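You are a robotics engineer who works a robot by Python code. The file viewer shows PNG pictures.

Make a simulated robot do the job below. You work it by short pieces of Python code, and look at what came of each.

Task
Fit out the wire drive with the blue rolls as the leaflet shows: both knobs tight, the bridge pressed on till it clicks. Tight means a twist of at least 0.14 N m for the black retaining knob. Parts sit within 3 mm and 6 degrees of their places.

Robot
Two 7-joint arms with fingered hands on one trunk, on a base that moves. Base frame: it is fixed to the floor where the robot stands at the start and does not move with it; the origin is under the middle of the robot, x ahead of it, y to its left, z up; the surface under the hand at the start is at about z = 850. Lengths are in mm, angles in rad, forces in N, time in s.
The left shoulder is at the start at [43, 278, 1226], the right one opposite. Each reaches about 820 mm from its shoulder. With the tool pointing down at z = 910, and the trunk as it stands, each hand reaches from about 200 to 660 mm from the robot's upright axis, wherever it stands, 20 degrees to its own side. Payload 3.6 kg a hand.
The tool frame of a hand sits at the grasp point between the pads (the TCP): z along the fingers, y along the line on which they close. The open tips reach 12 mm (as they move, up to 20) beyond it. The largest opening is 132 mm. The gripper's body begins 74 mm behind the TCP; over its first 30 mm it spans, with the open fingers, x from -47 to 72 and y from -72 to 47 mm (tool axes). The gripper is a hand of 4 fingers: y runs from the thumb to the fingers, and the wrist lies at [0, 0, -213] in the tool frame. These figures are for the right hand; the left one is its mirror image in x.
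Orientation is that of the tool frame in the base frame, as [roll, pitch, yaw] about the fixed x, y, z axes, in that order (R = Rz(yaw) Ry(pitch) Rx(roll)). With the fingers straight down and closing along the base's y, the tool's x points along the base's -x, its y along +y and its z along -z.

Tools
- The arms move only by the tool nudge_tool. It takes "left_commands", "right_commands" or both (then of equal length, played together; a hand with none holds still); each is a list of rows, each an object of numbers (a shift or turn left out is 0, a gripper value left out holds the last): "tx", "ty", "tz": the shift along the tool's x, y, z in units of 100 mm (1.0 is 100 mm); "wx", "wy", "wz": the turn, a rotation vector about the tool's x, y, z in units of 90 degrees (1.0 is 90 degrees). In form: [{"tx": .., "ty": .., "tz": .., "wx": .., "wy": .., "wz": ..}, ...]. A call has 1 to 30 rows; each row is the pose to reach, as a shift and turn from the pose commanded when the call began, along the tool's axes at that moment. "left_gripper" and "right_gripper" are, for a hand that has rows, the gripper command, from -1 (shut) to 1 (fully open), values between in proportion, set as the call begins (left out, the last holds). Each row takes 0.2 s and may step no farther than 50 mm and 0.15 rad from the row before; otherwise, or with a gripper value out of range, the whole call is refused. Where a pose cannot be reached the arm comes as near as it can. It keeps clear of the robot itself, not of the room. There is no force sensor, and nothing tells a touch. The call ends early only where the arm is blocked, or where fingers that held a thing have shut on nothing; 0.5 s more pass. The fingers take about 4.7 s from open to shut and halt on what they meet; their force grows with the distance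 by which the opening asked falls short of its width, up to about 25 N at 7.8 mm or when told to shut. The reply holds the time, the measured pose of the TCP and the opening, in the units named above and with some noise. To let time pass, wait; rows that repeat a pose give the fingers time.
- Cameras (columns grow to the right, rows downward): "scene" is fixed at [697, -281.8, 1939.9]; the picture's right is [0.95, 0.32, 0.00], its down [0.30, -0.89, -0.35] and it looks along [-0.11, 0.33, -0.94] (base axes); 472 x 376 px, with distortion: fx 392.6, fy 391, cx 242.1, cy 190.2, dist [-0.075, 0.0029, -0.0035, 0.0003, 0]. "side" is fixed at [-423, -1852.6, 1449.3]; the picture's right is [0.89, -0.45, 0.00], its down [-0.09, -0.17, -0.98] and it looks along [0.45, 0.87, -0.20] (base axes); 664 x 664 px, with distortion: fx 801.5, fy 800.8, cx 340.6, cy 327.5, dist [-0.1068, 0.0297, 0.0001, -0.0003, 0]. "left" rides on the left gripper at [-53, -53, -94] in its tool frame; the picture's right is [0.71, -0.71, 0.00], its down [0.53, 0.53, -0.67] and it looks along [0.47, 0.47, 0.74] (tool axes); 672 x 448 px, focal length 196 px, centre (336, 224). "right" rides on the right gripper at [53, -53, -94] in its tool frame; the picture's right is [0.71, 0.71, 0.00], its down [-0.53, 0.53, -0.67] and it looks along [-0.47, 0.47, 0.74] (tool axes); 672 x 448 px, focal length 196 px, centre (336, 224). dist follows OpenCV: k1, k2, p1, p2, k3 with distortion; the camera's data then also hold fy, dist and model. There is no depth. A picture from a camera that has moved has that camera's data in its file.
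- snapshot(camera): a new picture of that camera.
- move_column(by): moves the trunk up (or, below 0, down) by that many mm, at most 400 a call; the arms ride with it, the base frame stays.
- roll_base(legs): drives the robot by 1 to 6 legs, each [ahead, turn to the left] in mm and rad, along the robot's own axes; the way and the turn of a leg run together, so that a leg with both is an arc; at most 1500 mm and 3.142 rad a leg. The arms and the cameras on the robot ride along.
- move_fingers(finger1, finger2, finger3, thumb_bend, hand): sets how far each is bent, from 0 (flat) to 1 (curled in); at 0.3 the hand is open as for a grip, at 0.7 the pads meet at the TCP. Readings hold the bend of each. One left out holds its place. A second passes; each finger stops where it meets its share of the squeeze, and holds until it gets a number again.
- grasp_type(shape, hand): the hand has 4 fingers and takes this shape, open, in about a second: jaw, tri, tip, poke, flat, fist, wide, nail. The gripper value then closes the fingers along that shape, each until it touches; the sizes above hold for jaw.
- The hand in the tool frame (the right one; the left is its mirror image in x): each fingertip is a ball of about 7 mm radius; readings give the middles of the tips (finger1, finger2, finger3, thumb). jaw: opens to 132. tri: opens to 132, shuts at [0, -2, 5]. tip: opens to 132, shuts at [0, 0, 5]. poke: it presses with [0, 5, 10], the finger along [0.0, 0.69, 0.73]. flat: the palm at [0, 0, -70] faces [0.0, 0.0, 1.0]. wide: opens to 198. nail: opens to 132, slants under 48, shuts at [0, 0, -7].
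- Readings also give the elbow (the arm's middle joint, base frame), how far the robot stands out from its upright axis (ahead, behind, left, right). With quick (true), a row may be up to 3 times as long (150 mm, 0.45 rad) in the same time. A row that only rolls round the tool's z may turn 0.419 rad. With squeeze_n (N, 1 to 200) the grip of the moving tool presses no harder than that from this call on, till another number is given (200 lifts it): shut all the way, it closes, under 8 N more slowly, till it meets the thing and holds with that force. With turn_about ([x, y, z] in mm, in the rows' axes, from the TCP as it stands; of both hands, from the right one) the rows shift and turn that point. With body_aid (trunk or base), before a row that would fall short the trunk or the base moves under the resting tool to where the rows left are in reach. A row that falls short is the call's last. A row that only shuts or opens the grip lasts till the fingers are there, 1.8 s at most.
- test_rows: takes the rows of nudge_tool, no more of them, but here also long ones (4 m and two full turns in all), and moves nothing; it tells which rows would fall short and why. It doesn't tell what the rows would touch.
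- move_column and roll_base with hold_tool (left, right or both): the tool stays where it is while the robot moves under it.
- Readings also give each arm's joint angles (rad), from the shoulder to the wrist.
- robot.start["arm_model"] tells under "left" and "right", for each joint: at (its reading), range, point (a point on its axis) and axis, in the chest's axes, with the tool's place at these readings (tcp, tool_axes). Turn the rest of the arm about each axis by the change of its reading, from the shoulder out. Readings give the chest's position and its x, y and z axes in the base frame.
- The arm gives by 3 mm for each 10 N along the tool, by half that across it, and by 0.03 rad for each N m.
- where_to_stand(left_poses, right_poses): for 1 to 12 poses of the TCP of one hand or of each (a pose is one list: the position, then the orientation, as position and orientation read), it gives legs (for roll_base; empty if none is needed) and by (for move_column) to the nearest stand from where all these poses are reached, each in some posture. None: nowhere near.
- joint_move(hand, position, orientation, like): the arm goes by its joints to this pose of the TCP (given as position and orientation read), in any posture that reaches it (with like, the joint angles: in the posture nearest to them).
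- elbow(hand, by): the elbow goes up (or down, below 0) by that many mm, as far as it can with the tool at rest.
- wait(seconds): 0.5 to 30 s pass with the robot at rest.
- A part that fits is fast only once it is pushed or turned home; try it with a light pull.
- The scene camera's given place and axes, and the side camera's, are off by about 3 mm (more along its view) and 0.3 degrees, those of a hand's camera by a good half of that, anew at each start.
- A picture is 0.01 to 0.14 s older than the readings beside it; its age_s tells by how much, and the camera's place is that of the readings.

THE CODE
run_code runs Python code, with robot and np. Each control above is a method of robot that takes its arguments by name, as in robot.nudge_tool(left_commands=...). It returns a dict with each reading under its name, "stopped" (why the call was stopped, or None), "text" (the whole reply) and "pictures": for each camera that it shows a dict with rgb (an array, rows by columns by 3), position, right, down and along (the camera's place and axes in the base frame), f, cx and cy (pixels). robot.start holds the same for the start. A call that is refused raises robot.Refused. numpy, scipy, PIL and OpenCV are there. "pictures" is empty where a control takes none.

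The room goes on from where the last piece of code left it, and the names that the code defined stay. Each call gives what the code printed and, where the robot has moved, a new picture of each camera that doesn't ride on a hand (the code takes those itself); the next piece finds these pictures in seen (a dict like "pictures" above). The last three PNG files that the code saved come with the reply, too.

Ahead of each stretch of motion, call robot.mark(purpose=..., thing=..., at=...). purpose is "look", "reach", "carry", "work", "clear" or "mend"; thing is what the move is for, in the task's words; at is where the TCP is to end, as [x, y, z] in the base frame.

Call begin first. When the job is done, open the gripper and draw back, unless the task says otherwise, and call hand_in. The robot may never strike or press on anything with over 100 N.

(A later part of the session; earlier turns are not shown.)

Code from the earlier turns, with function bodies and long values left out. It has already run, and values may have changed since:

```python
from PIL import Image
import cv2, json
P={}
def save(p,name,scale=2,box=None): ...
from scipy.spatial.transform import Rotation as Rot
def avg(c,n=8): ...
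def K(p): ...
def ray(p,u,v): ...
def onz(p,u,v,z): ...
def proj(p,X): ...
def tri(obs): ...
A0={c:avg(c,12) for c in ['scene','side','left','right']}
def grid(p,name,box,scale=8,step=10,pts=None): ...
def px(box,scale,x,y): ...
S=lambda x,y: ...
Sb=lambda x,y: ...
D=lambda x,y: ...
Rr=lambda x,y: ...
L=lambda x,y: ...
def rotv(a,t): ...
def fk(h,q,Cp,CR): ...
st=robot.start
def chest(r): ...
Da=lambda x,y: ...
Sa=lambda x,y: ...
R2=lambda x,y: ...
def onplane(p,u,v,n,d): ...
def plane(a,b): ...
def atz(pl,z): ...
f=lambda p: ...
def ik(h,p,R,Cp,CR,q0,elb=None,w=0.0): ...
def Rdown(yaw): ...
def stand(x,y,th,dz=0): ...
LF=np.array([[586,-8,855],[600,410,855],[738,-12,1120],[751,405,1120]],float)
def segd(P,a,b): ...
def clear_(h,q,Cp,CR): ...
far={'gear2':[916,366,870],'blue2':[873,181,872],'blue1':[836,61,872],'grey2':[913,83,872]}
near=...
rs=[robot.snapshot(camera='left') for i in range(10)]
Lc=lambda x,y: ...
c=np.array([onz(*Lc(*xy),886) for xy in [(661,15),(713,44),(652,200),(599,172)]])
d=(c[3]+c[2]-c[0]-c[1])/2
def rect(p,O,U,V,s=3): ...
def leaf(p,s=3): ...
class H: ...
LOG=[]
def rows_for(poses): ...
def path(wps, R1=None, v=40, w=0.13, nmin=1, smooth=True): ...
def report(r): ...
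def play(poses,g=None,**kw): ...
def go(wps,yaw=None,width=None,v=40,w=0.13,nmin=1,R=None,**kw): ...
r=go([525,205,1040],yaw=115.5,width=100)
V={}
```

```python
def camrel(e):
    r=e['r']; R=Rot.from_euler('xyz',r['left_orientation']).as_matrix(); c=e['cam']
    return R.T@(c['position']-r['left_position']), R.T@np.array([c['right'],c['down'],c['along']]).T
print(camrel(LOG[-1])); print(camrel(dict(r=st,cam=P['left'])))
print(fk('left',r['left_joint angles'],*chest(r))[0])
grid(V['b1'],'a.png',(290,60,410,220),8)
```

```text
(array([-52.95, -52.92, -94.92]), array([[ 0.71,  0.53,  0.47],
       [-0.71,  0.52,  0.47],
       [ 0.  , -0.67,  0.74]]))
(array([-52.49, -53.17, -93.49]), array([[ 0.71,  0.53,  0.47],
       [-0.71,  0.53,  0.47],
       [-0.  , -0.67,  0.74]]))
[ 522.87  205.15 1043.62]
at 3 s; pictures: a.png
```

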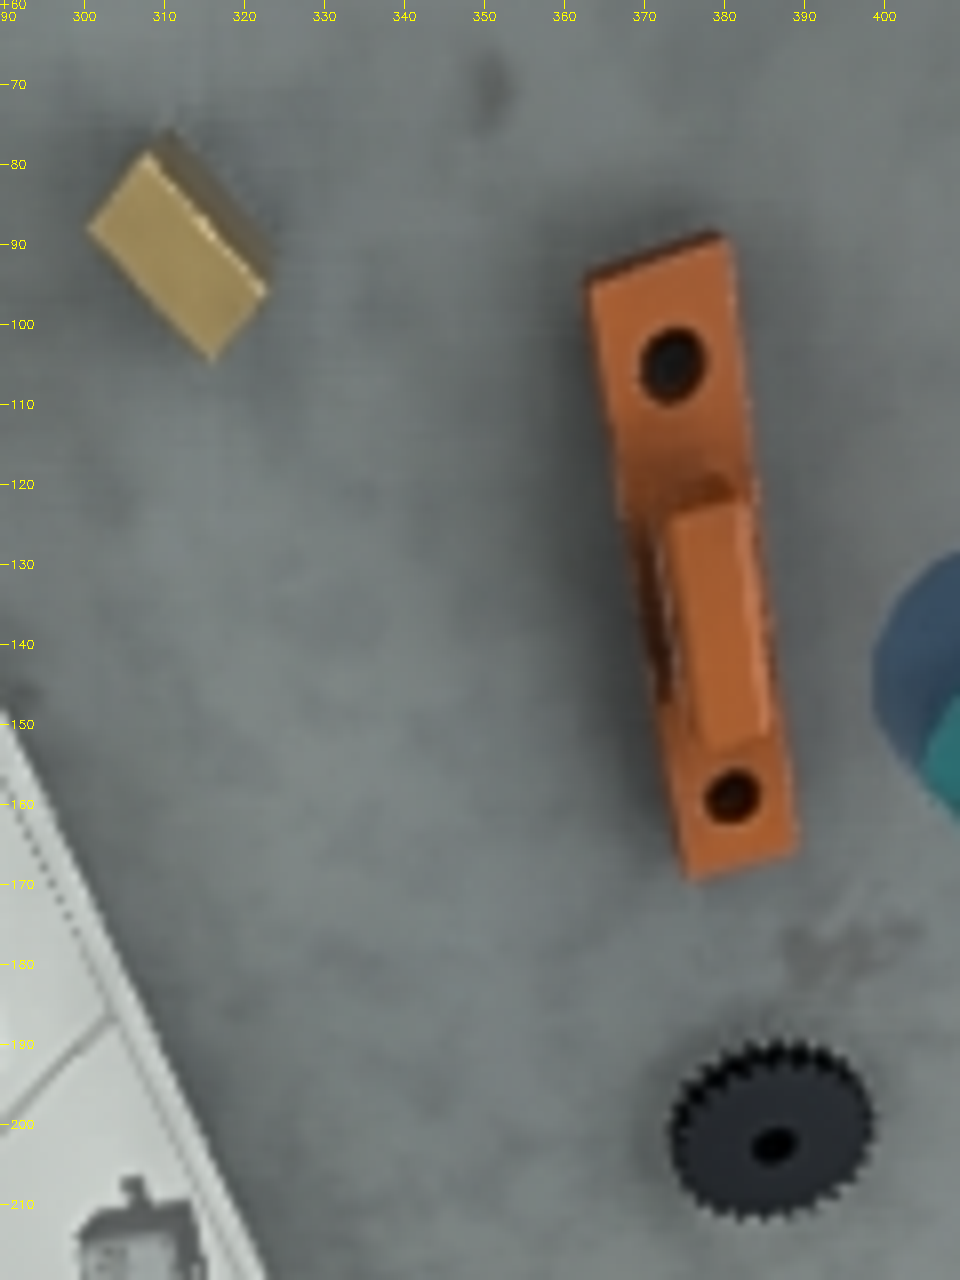

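```python
B1=lambda x,y:(V['b1'],)+px((290,60),8,x,y)
OB={'br0':[Lc(661,15),B1(87,228)],'br1':[Lc(713,44),B1(148,150)],'br2':[Lc(652,200),B1(270,291)],'br3':[Lc(599,172),B1(212,363)],
'bh0':[Lc(633,543),B1(673,366)],'bh1':[Lc(402,752),B1(733,797)],'g1':[Lc(187,942),B1(773,1145)]}
for k,o in OB.items(): print(k,*tri(o))
for z in (880,886,892):
    c=np.array([onz(*OB['br%d'%i][1],z) for i in range(4)]); d=(c[3]+c[2]-c[0]-c[1])/2
    print(z,c.mean(0),np.linalg.norm(d),np.degrees(np.arctan2(d[1],d[0])),np.linalg.norm(c[1]-c[0]))
grid(A0['side'],'a.png',(262,355,332,402),20)
```

```text
br0 [543.39 152.75 884.86] [array([ 0.2, -2.5]), array([1.7, 0.7])]
br1 [532.9  147.62 882.27] [array([ 0.2, -1.8]), array([1.2, 0.5])]
br2 [523.38 167.41 883.19] [array([ 0.1, -1.7]), array([1.3, 0.5])]
br3 [534.17 172.63 883.91] [array([ 0.1, -1.8]), array([1.3, 0.5])]
bh0 [470.8  200.28 857.69] [array([-0.1, -0.8]), array([0.8, 0.2])]
bh1 [475.01 272.36 857.93] [array([-0.1, -0.5]), array([0.5, 0.1])]
g1 [481.17 353.91 858.15] [array([-0.2, -0.5]), array([0.6, 0.1])]
880 [535.21 159.53 880.  ] 22.33640976990636 115.3142887853894 12.494404981675281
886 [534.36 158.93 886.  ] 21.815747537507598 115.31428878538914 12.203160110307444
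892 [533.52 158.33 892.  ] 21.295085305108834 115.31428878538918 11.911915238939793
at 3 s; pictures: a.png
```

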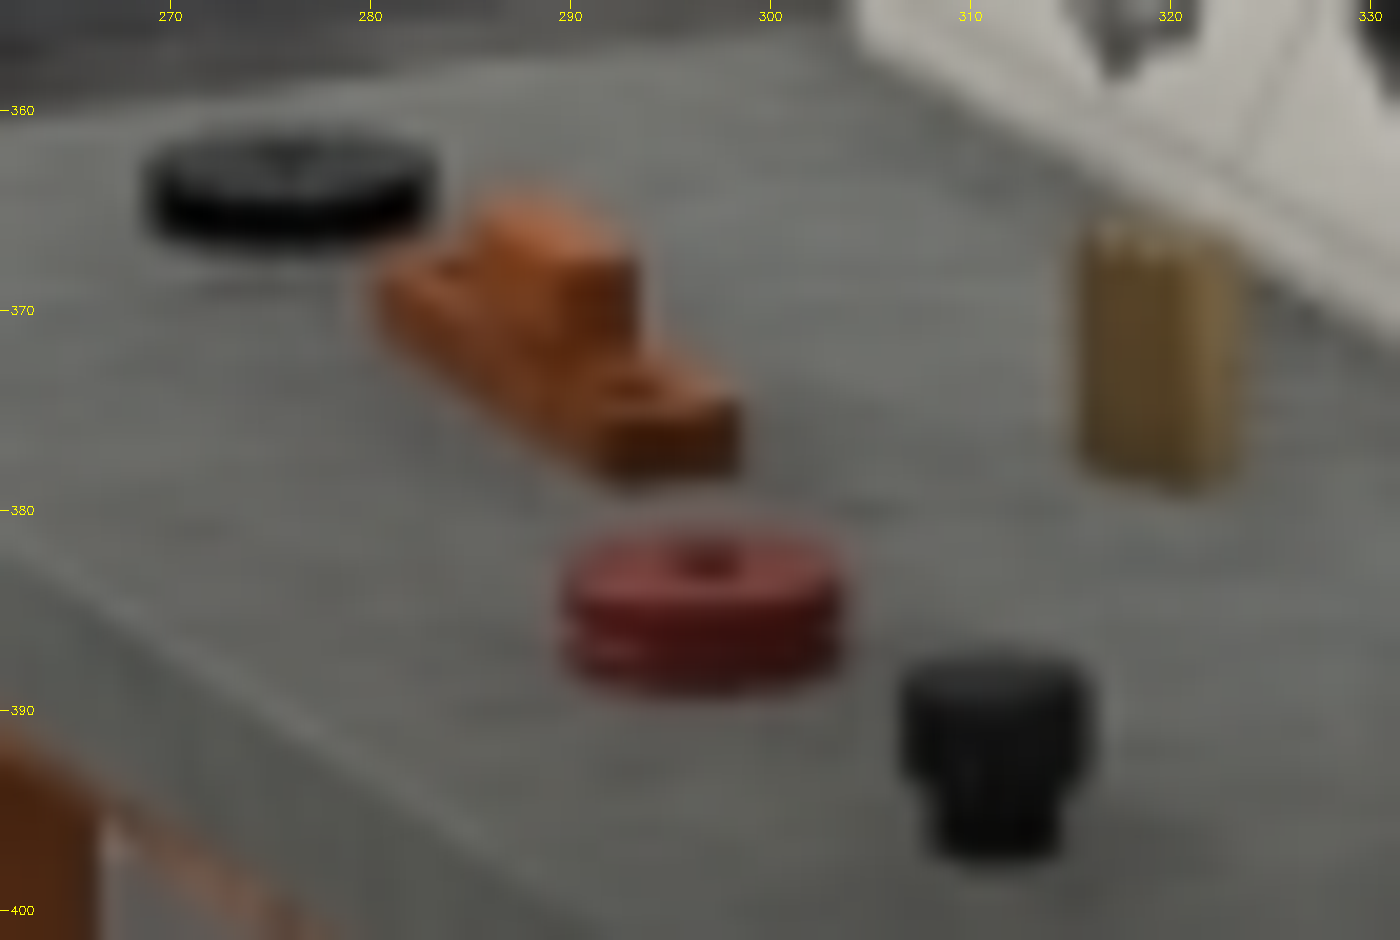

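```python
r=go([[534,162,960],[535,160,915]],width=48)
print(r['left_fingertips'])
V['b2']=avg('left',6)
print(camrel(LOG[-1])[0])
save(V['b2'],'a.png',2); grid(V['b2'],'b.png',(280,130,400,280),8); Image.fromarray(leaf(V['b2'],3)).save('c.png')
```

```text
t 4.5 stop None cmd [535. 160. 915.] pos [534.3, 157.7, 918.1] [-3.139, -0.005, 2.019] w 46.5 q [1.281, 0.613, -1.232, 1.293, -1.733, 1.48, -1.78] elb [338.3, 366.5, 1164.4] chest z 1206.7
[[-23.6, -0.6, 2.9], [0.5, 23.5, 3.0], [24.1, -0.2, 3.7], [0.3, -29.2, 3.8]]
[-50.25 -52.15 -93.52]
at 5 s; pictures: scene, side, a.png, b.png, c.png
```

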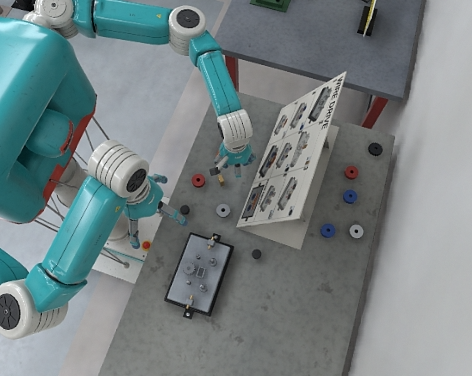

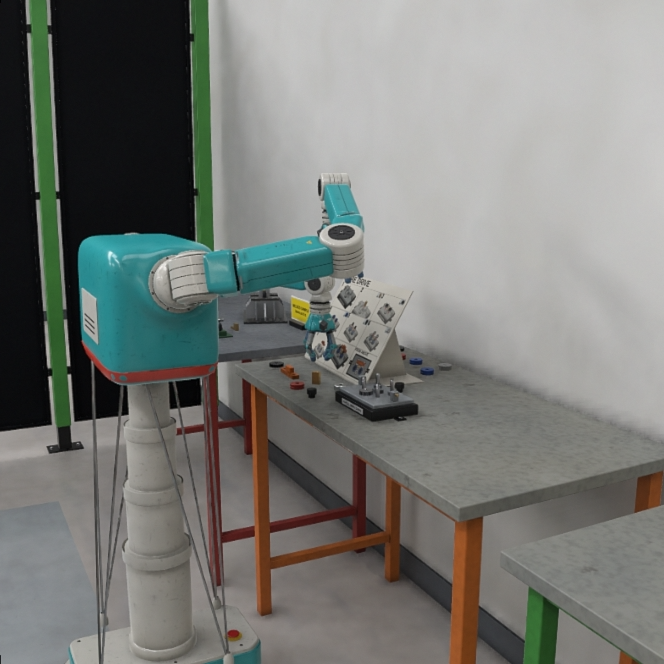

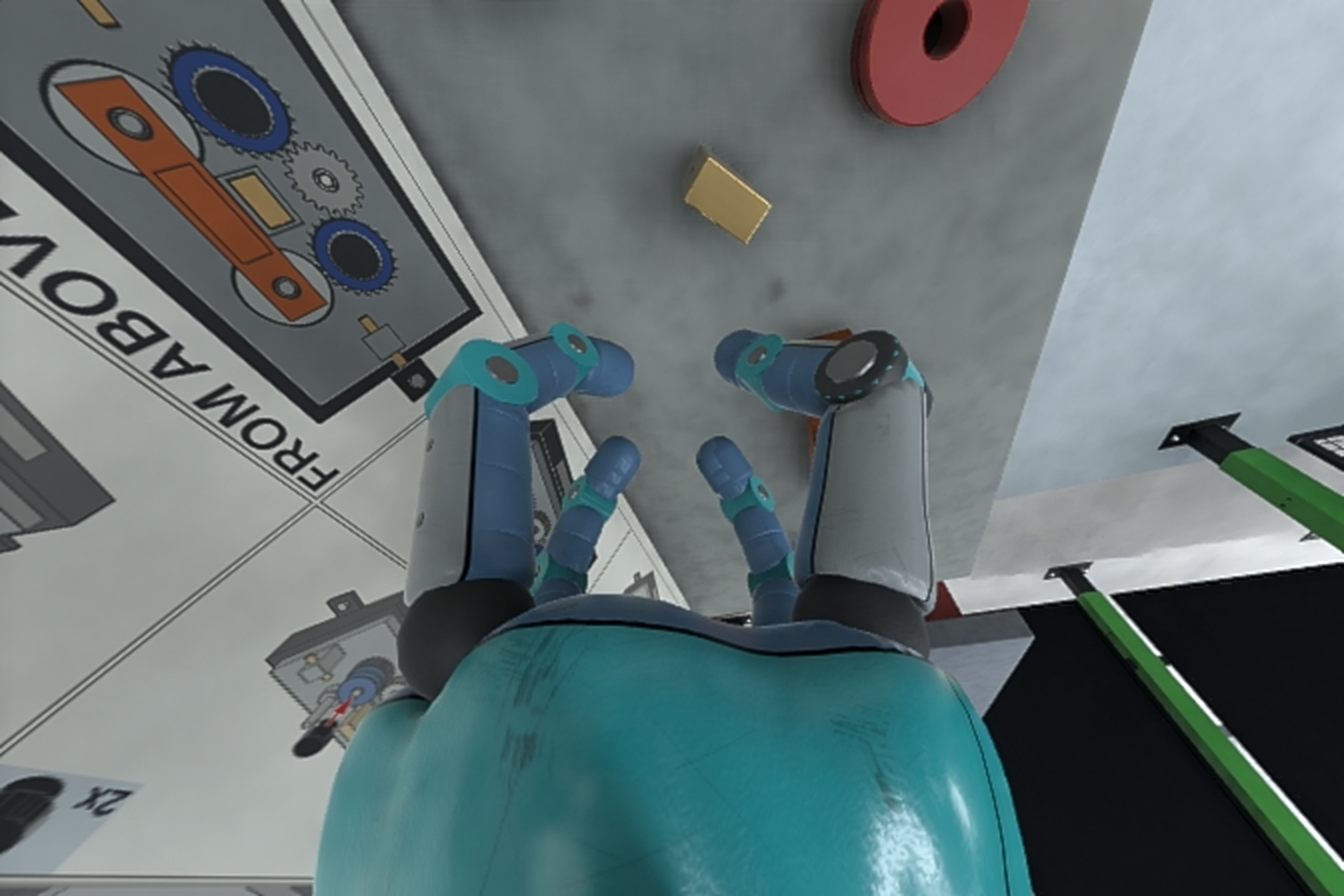

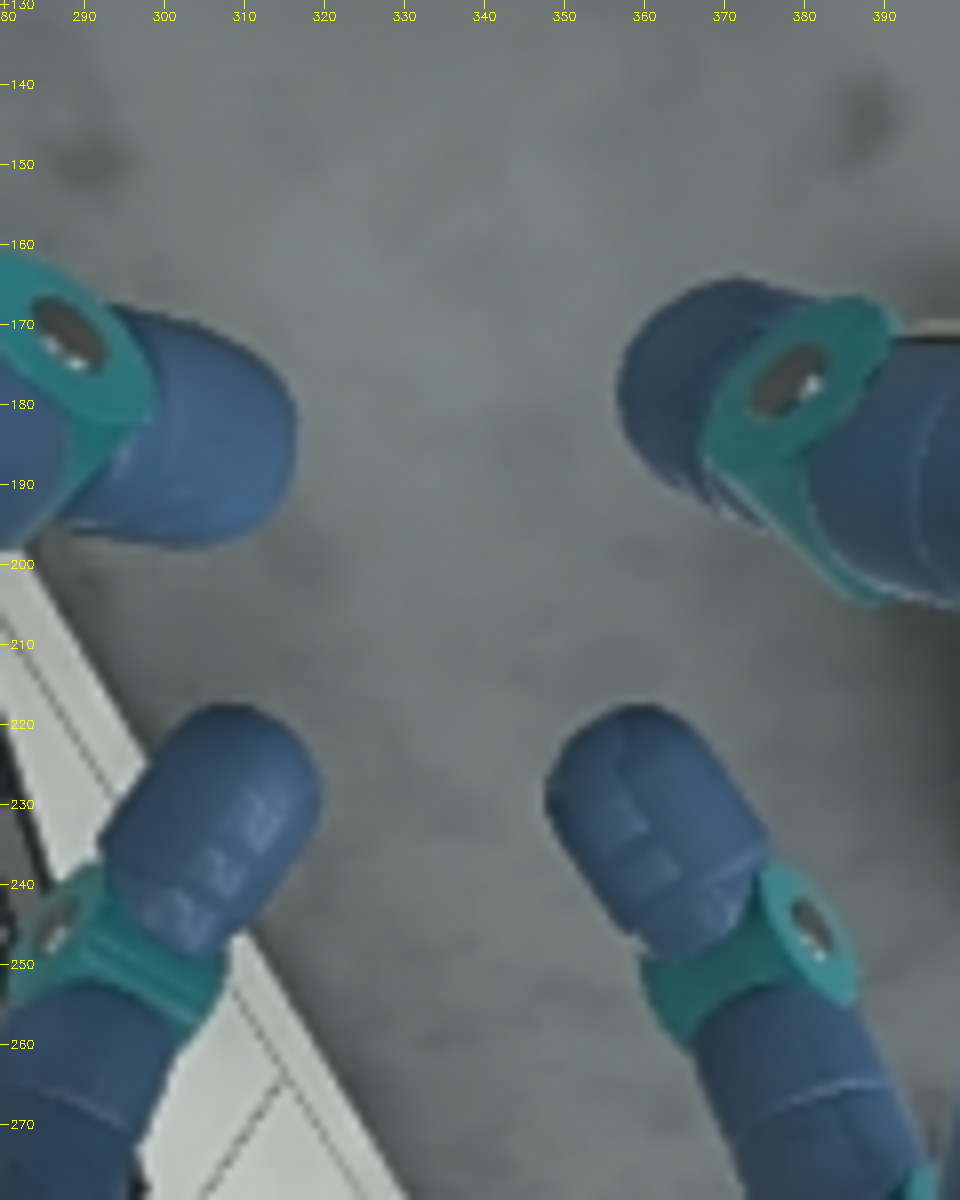

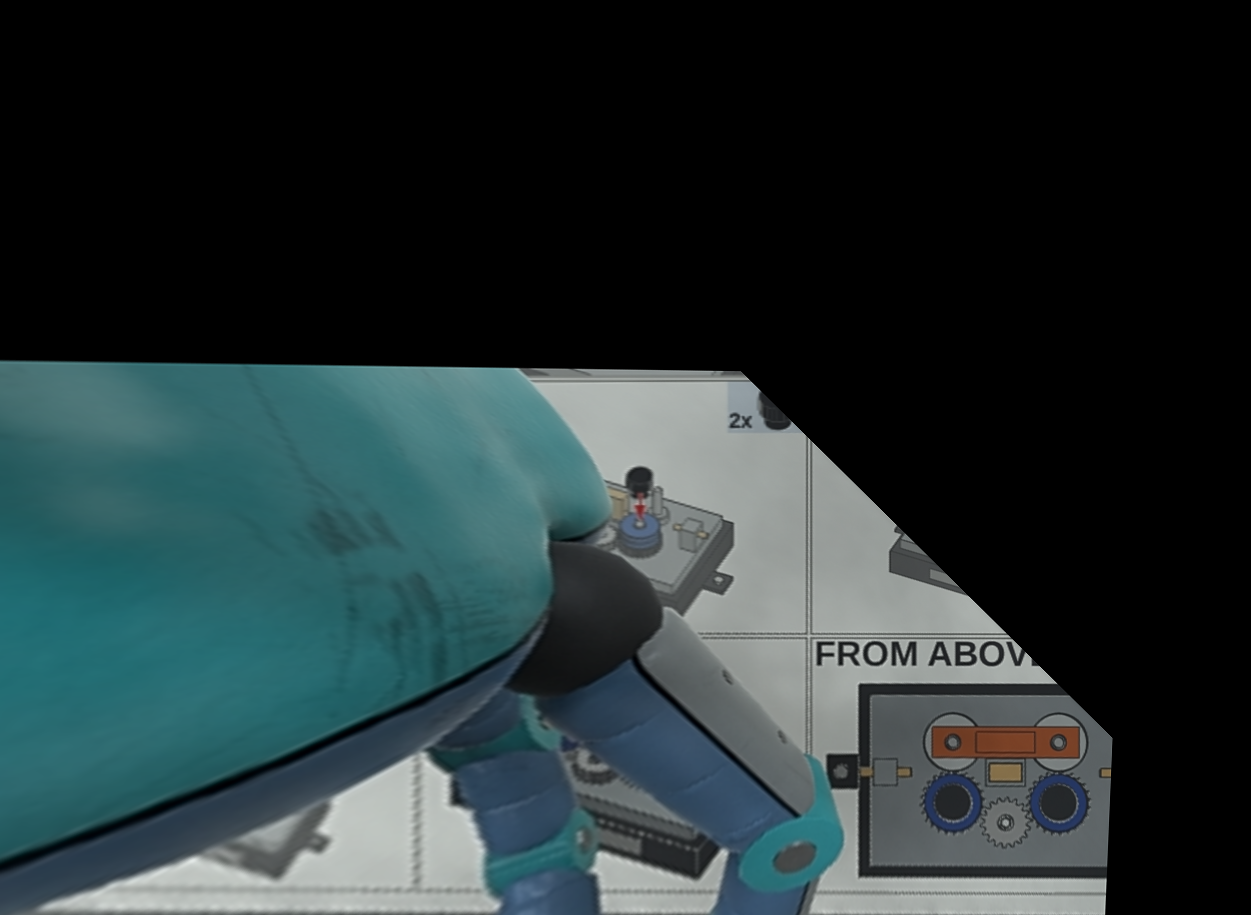

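```python
A1={c:avg(c,6) for c in ['scene','side']}
a=A0['scene']['rgb'][90:330,160:400]; b=A1['scene']['rgb'][90:330,160:400]
save(np.hstack([a,b]),'a.png',3.5)
grid(V['b2'],'b.png',(325,60,405,135),12)
grid(A1['side'],'c.png',(262,335,352,402),14)
print(r['text'])
```

```text
time_s: 4.5
left_position: [534.3, 157.7, 918.1]
left_orientation: [-3.139, -0.005, 2.019]
left_width: 46.5
left_shape: jaw
left_bend: [0.6, 0.6, 0.6, 0.55]
left_fingertips: [[-23.6, -0.6, 2.9], [0.5, 23.5, 3.0], [24.1, -0.2, 3.7], [0.3, -29.2, 3.8]]
left_joint angles: [1.281, 0.613, -1.232, 1.293, -1.733, 1.48, -1.78]
left_elbow: [338.3, 366.5, 1164.4]
right_position: [445.9, -109.6, 1187.7]
right_orientation: [-3.141, -0.001, -3.141]
right_width: 131.8
right_shape: jaw
right_bend: [0.3, 0.3, 0.3, 0.3]
right_fingertips: [[72.3, -0.3, 5.5], [1.5, 72.1, 5.0], [-72.1, -0.2, 5.1], [-0.7, -73.1, 4.4]]
right_joint angles: [1.6, 0.648, -0.848, 1.557, 1.693, -2.014, -0.284]
right_elbow: [346.8, -349.0, 1277.3]
left joints allow a turn about the tool's z of: [1.222, -4.887]
trunk travel left (down, up): [-486.0, 189.0]
robot x, y, heading: [-0.3, -1.4, 0.003]
stands out: [592.0, 250.0, 435.0, 422.0]
chest position: [4.0, 0.1, 1206.7]
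chest axes: [[0.9999, 0.0, -0.0139], [0.0, 1.0, -0.0001], [0.0139, 0.0001, 0.9999]]
at 5 s; pictures: a.png, b.png, c.png
```

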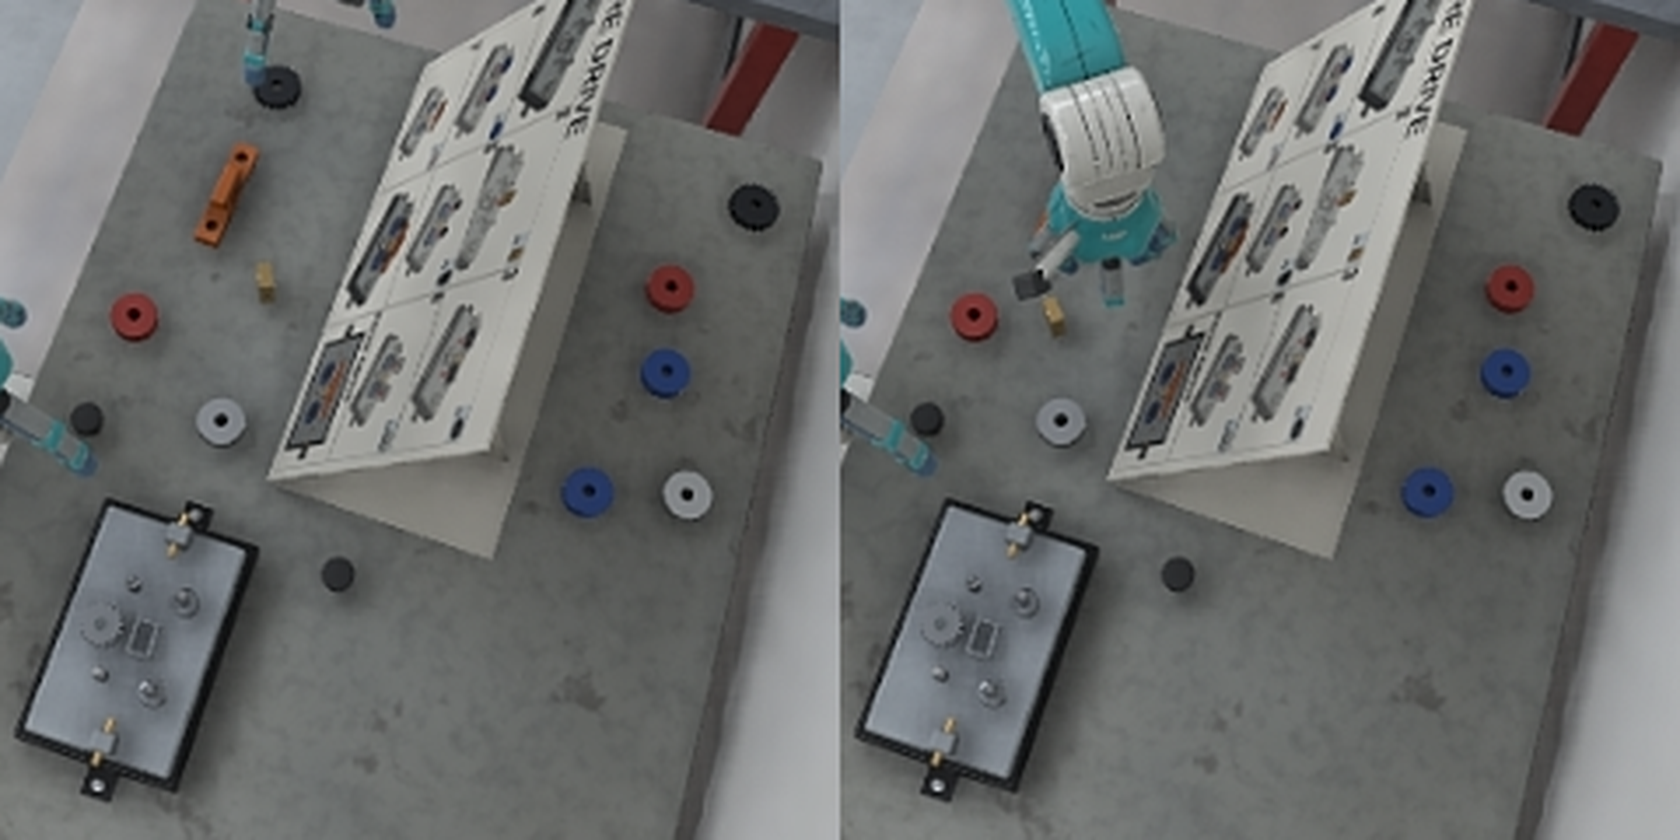

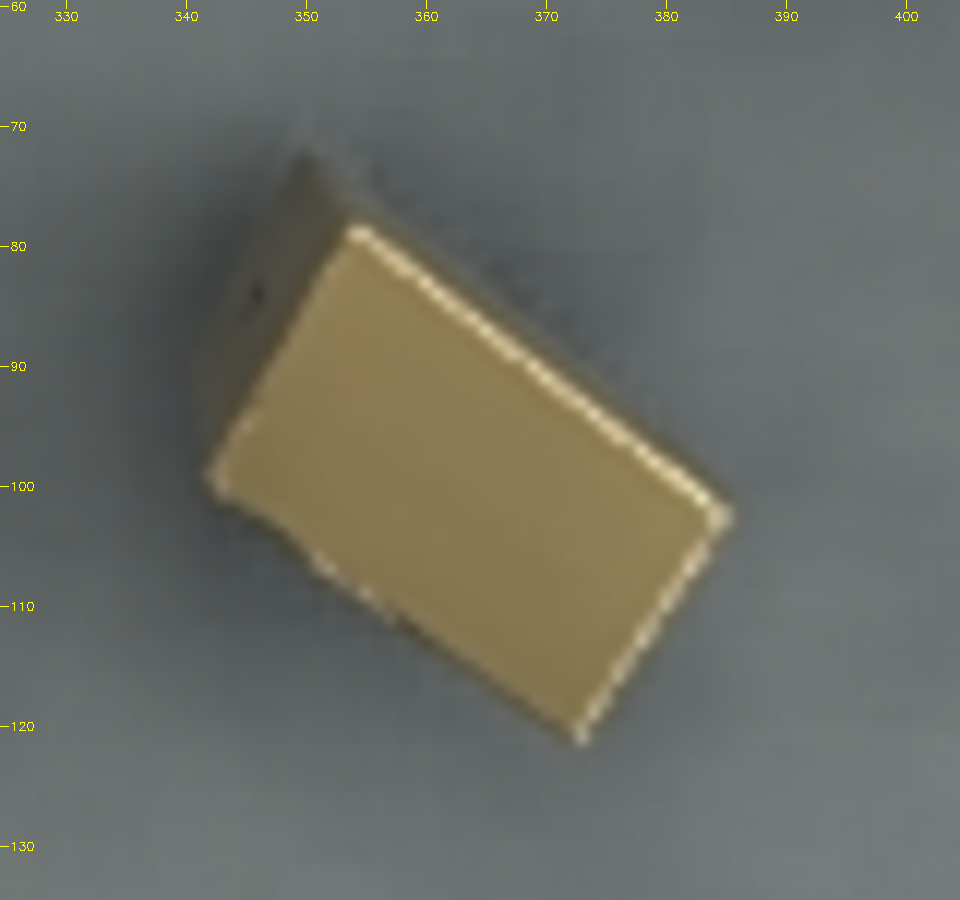

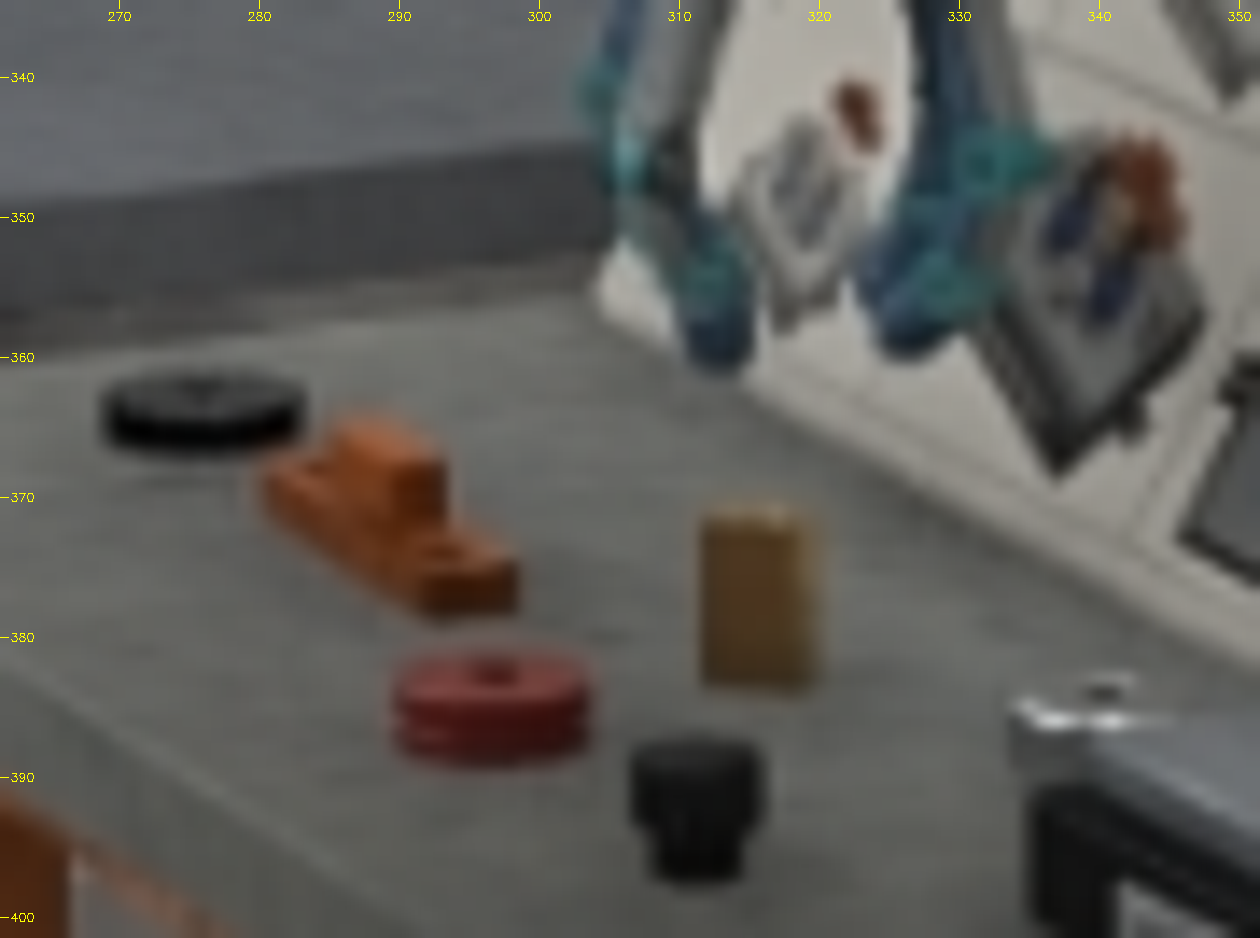

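```python
print(r['pictures'].keys())
print(LOG[-1]['cam']['position'],V['b2']['position'],robot.snapshot(camera='left')['pictures']['left']['position'])
if 'left' in r['pictures']: print(r['pictures']['left']['position'])
print(robot.snapshot(camera='right')['pictures']['right']['position'],P['right']['position'])
B2=lambda x,y:(V['b2'],)+px((325,60),12,x,y)
for z in (882,885,888):
    c=np.array([onz(*B2(*xy),z) for xy in [(203,484),(352,220),(737,512),(581,749)]]); d=(c[3]+c[2]-c[0]-c[1])/2
    print(z,c.mean(0),np.linalg.norm(d),np.degrees(np.arctan2(d[1],d[0])),np.linalg.norm(c[1]-c[0]))
print('red',tri([Lc(1110,297),(V['b2'],)+px((0,0),2,946,27)]), onz(V['b2'],*px((0,0),2,946,27),863))
```

```text
dict_keys([])
[ 509.5   89.5 1011.5] [ 509.5   89.5 1011.5] [ 509.5   89.5 1011.5]
[ 391.3 -163.5 1283.4] [ 391.5 -163.5 1283. ]
882 [501.43 115.95 882.  ] 22.25023958374123 130.2167655350644 11.909401868494825
885 [501.62 115.34 885.  ] 21.734790018094728 130.21676553506447 11.633508388915804
888 [501.8  114.73 888.  ] 21.21934045244821 130.21676553506447 11.357614909336727
red (array([434.24, 100.4 , 857.75]), [array([-0.4, -0.3]), array([ 1.4, -1. ])]) [437.48 100.14 863.  ]
at 5 s; pictures: none, as the robot has not moved
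```

```python
a42=np.radians(42); s2=np.sqrt(.5)
RC0=np.array([[s2,-s2,0],[s2*np.cos(a42),s2*np.cos(a42),-np.sin(a42)],[s2*np.sin(a42),s2*np.sin(a42),np.cos(a42)]]).T
TC0=np.array([-53,-53,-94.]); RC=RC0.copy(); TC=TC0.copy()
def toolcam(p,TC_=None,RC_=None):
    TC_=TC if TC_ is None else TC_; RC_=RC if RC_ is None else RC_
    q=dict(p); q['position']=TC_; q['right'],q['down'],q['along']=RC_.T; return q
def sph(c,r,o,n=40):
    c=np.array(c,float); d=c-o; D_=np.linalg.norm(d); d/=D_
    a=np.cross(d,[0,0,1.]); a/=np.linalg.norm(a); b=np.cross(d,a); t=np.linspace(0,2*np.pi,n,endpoint=False)[:,None]
    return c-d*r*r/D_+r*np.sqrt(1-(r/D_)**2)*(np.cos(t)*a+np.sin(t)*b)
tips=[[-23.7,0,3.2],[0,23.7,3.2],[23.7,0,3.2],[0,-29.2,3.8]]
grid(toolcam(V['b2']),'a.png',(270,150,400,260),9,pts=np.vstack([sph(t,7,TC) for t in tips]))
tips0=[[-73,0,5],[0,73,5],[73,0,5],[0,-73,5]]
grid(toolcam(A0['left']),'b.png',(180,85,500,290),5,pts=np.vstack([sph(t,7,TC) for t in tips0]))
```

```text
at 5 s; pictures: a.png, b.png
```

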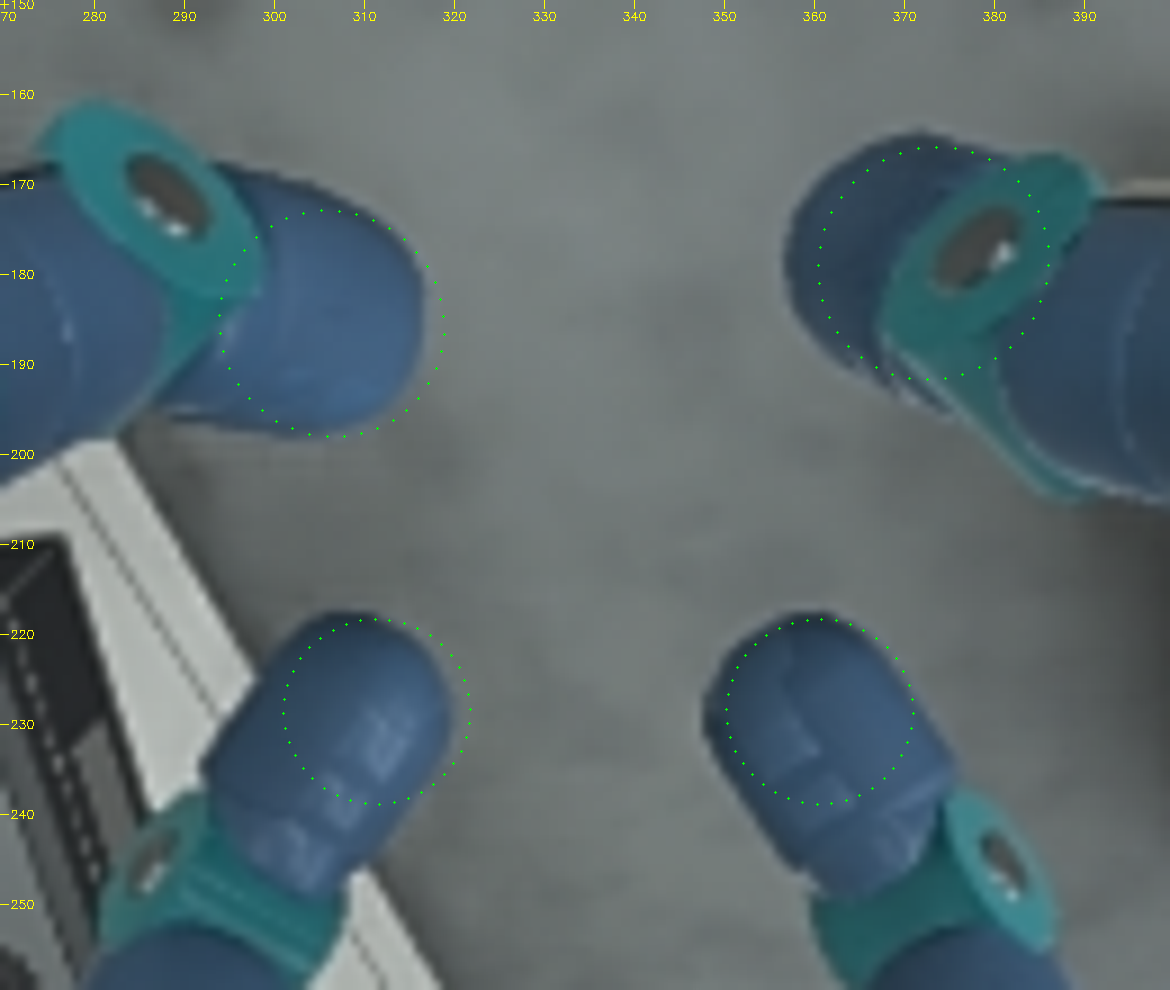

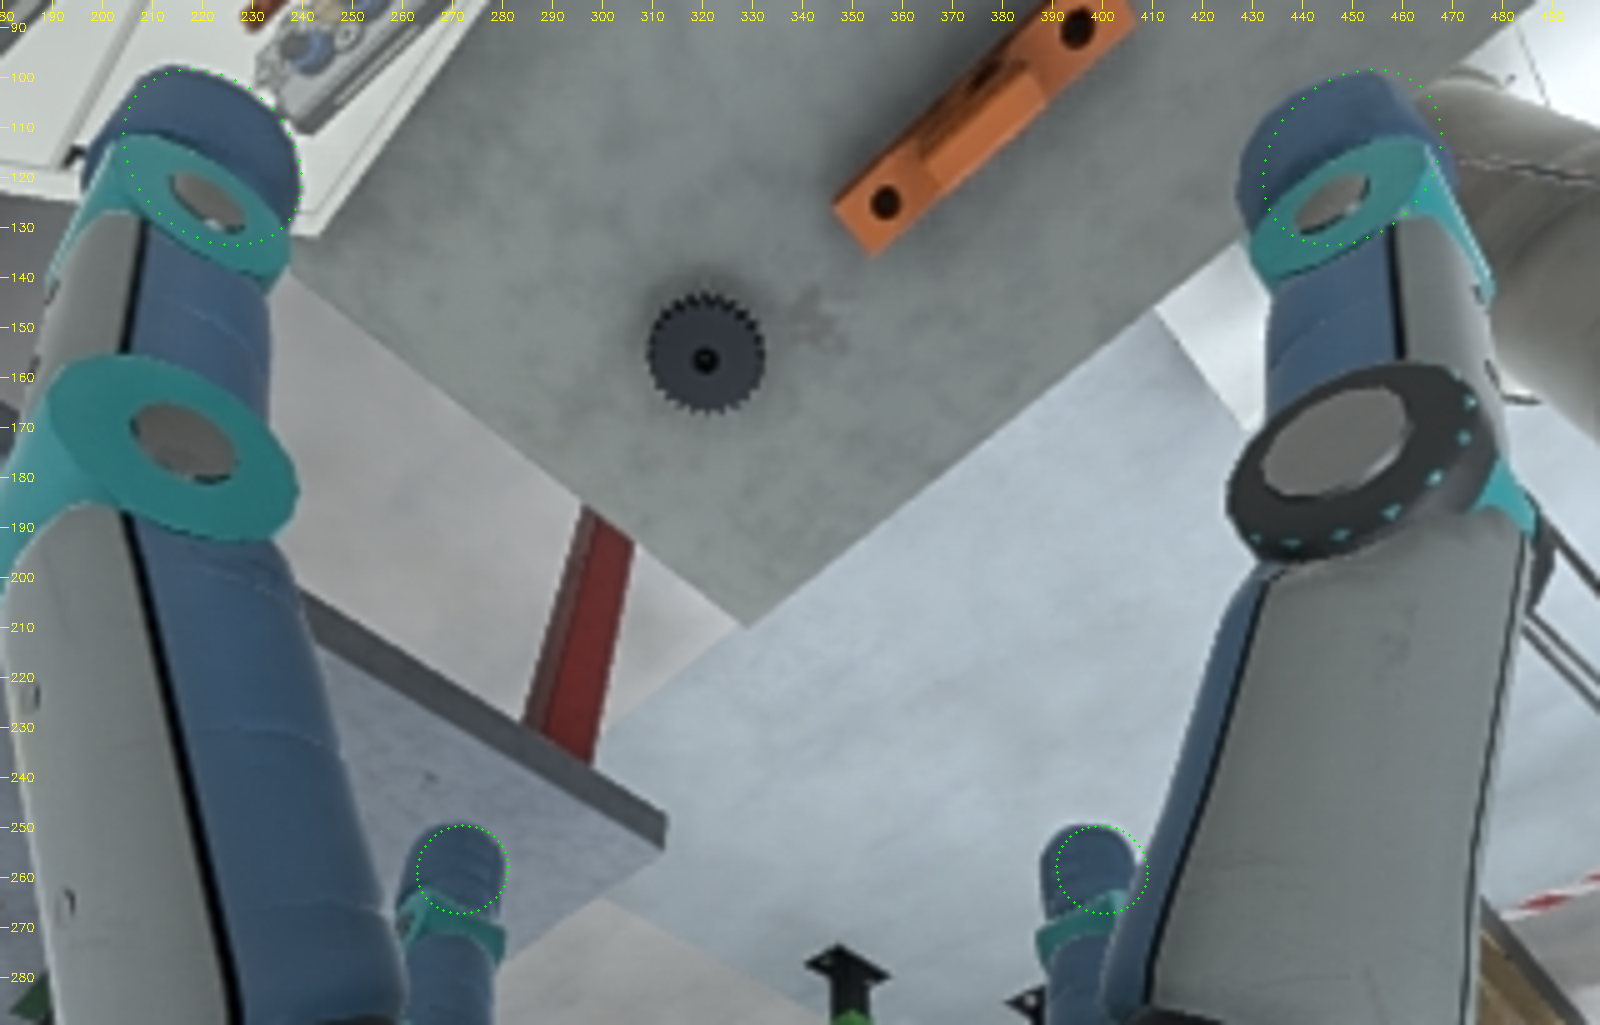

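```python
TC=TC0+1.1*RC0[:,0]
def look(name,n=6):
    p=avg('left',n); p['cx']-=0.5; p['cy']-=0.5
    Rc=np.array([p['right'],p['down'],p['along']]).T
    U,_,Vt=np.linalg.svd(Rc); Rc=U@Vt
    p['Rt']=Rc@RC0.T; p['pt']=p['position']-p['Rt']@TC0
    p['cmd']=H.p.copy(); p['cmdR']=H.R.copy(); p['read']=np.array(H.r['left_position']); p['readR']=Rot.from_euler('xyz',H.r['left_orientation']).as_matrix()
    p['tips']=np.array(H.r['left_fingertips'])
    p['position']=p['pt']+p['Rt']@TC; p['right'],p['down'],p['along']=(p['Rt']@RC).T
    V[name]=p
    print(name,'tcp by cam',p['pt'],'-cmd',p['pt']-H.p,'read-cmd',p['read']-H.p,'rot err deg',np.degrees(Rot.from_matrix(p['Rt']@H.R.T).as_rotvec()),np.degrees(Rot.from_matrix(p['readR']@H.R.T).as_rotvec()))
    return p
def box(c,yaw,a,b,z):
    u=np.array([np.cos(yaw),np.sin(yaw),0]); v=np.array([-u[1],u[0],0]); c=np.array([c[0],c[1],z]); t=np.linspace(-1,1,9)[:,None]
    return np.vstack([c+u*a/2*t+v*b/2,c+u*a/2*t-v*b/2,c+v*b/2*t+u*a/2,c+v*b/2*t-u*a/2])
def circ(c,r,z=None,n=36):
    t=np.linspace(0,2*np.pi,n,endpoint=False); return np.c_[c[0]+r*np.cos(t),c[1]+r*np.sin(t),np.full(n,c[2] if z is None else z)]
robot.mark(purpose='reach',thing='brass wire guide',at=[501,116,881])
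r=go([[510,127,912],[502,116,900]],yaw=130.2,v=25)
p=look('b3')
grid(p,'a.png',(280,140,390,250),10,pts=box([501.3,116],np.radians(130.2),22,12,883))
```

```text
t 5.6 stop None cmd [502. 116. 900.] pos [500.8, 115.4, 903.2] [-3.141, 0.002, 2.273] w 47.5 q [1.26, 0.553, -1.246, 1.4, -1.784, 1.477, -1.367] elb [339.0, 354.7, 1148.7] chest z 1206.7
b3 tcp by cam [500.87 115.23 902.77] -cmd [-1.13 -0.77  2.77] read-cmd [-1.2 -0.6  3.2] rot err deg [-0.1  0.  -0. ] [-0.11 -0.05  0.03]
at 6 s; pictures: scene, side, a.png
```

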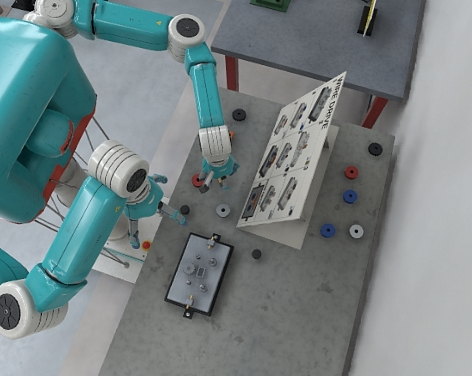

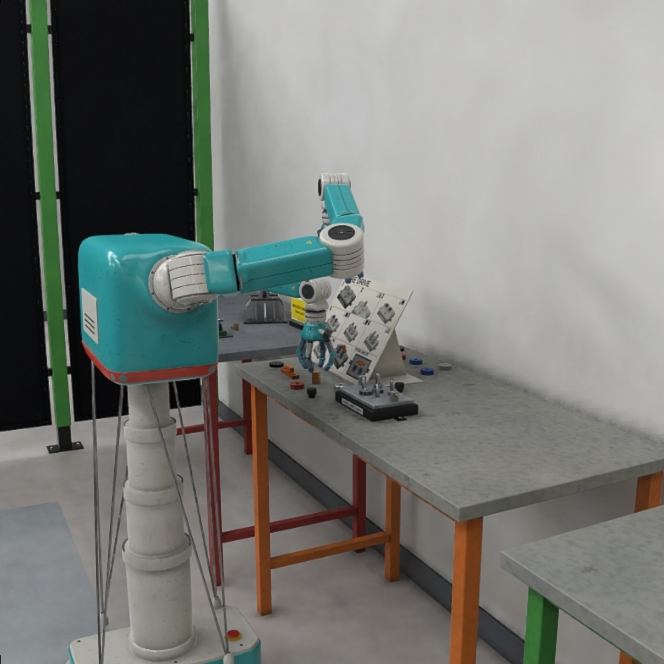

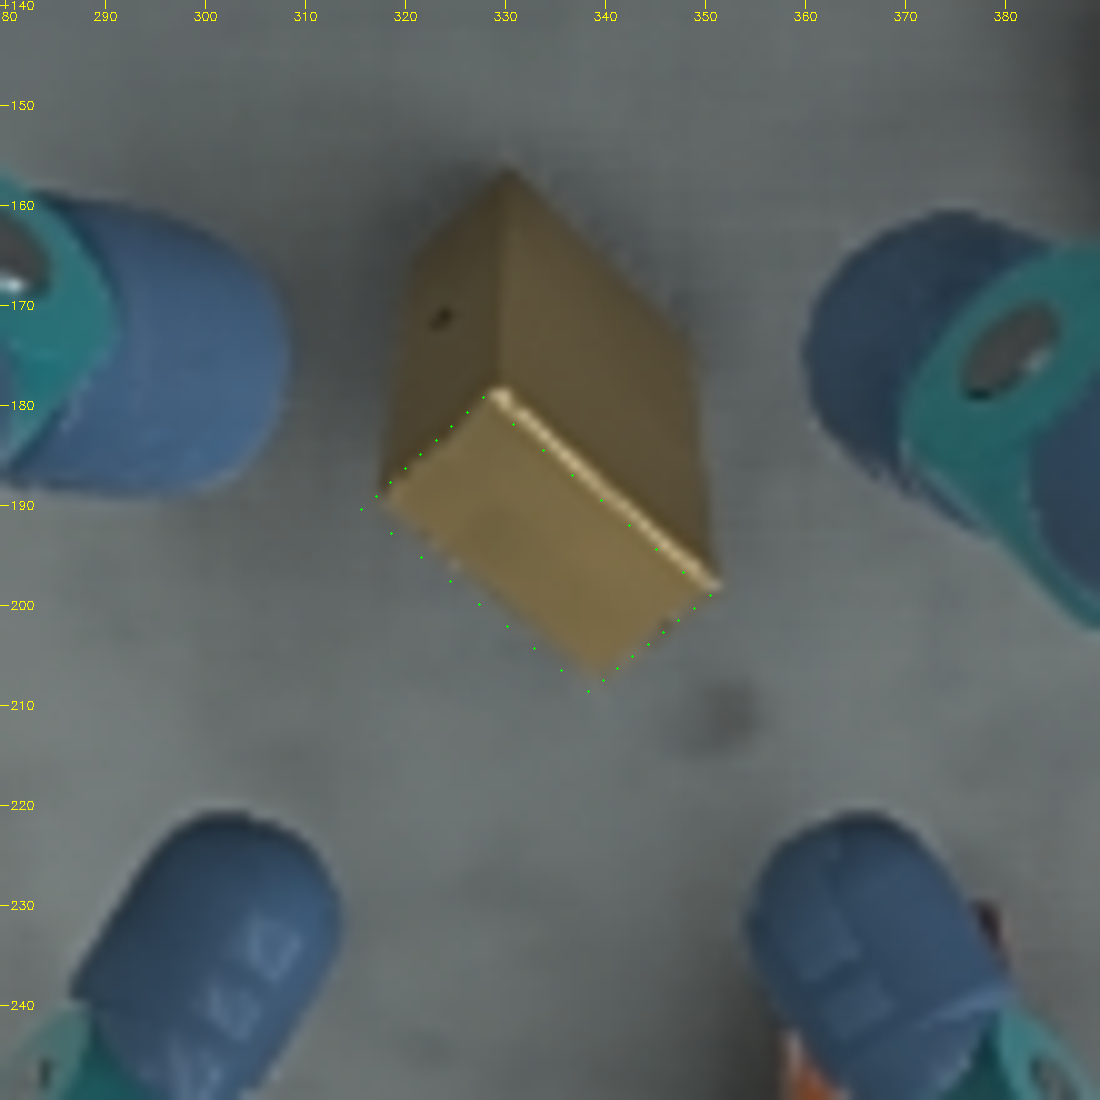

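```python
H.p=H.p+np.array([-1.2,-0.6,3.0])
r=go([500.7,115.3,880],v=12)
r=play([(H.p,H.R)],g=-1,squeeze_n=12)
print(r['left_fingertips'],r['left_bend'])
p=look('b4')
grid(p,'a.png',(280,150,390,260),10,pts=np.vstack([box([500.7,115.3],np.radians(130.2),22,12,z) for z in (883,848)]))
```

```text
t 6.6 stop None cmd [500.7 115.3 880. ] pos [501.4, 115.6, 880.5] [3.141, 0.002, 2.271] w 48.0 q [1.229, 0.534, -1.269, 1.365, -1.808, 1.438, -1.386] elb [336.0, 349.2, 1140.3] chest z 1206.7
t 8.6 stop None cmd [500.7 115.3 880. ] pos [501.3, 115.6, 880.4] [3.141, 0.002, 2.271] w 13.4 q [1.229, 0.534, -1.269, 1.365, -1.81, 1.436, -1.384] elb [336.0, 349.2, 1140.3] chest z 1206.7
[[-14.2, 0.5, 4.5], [0.4, 8.8, 4.0], [14.3, 0.6, 4.0], [0.5, -11.1, 5.4]] [0.65, 0.7, 0.66, 0.66]
b4 tcp by cam [500.54 115.31 878.79] -cmd [-0.16  0.01 -1.21] read-cmd [0.6 0.3 0.4] rot err deg [-0.17 -0.01 -0.11] [-0.07 -0.1  -0.08]
at 9 s; pictures: scene, side, a.png
```

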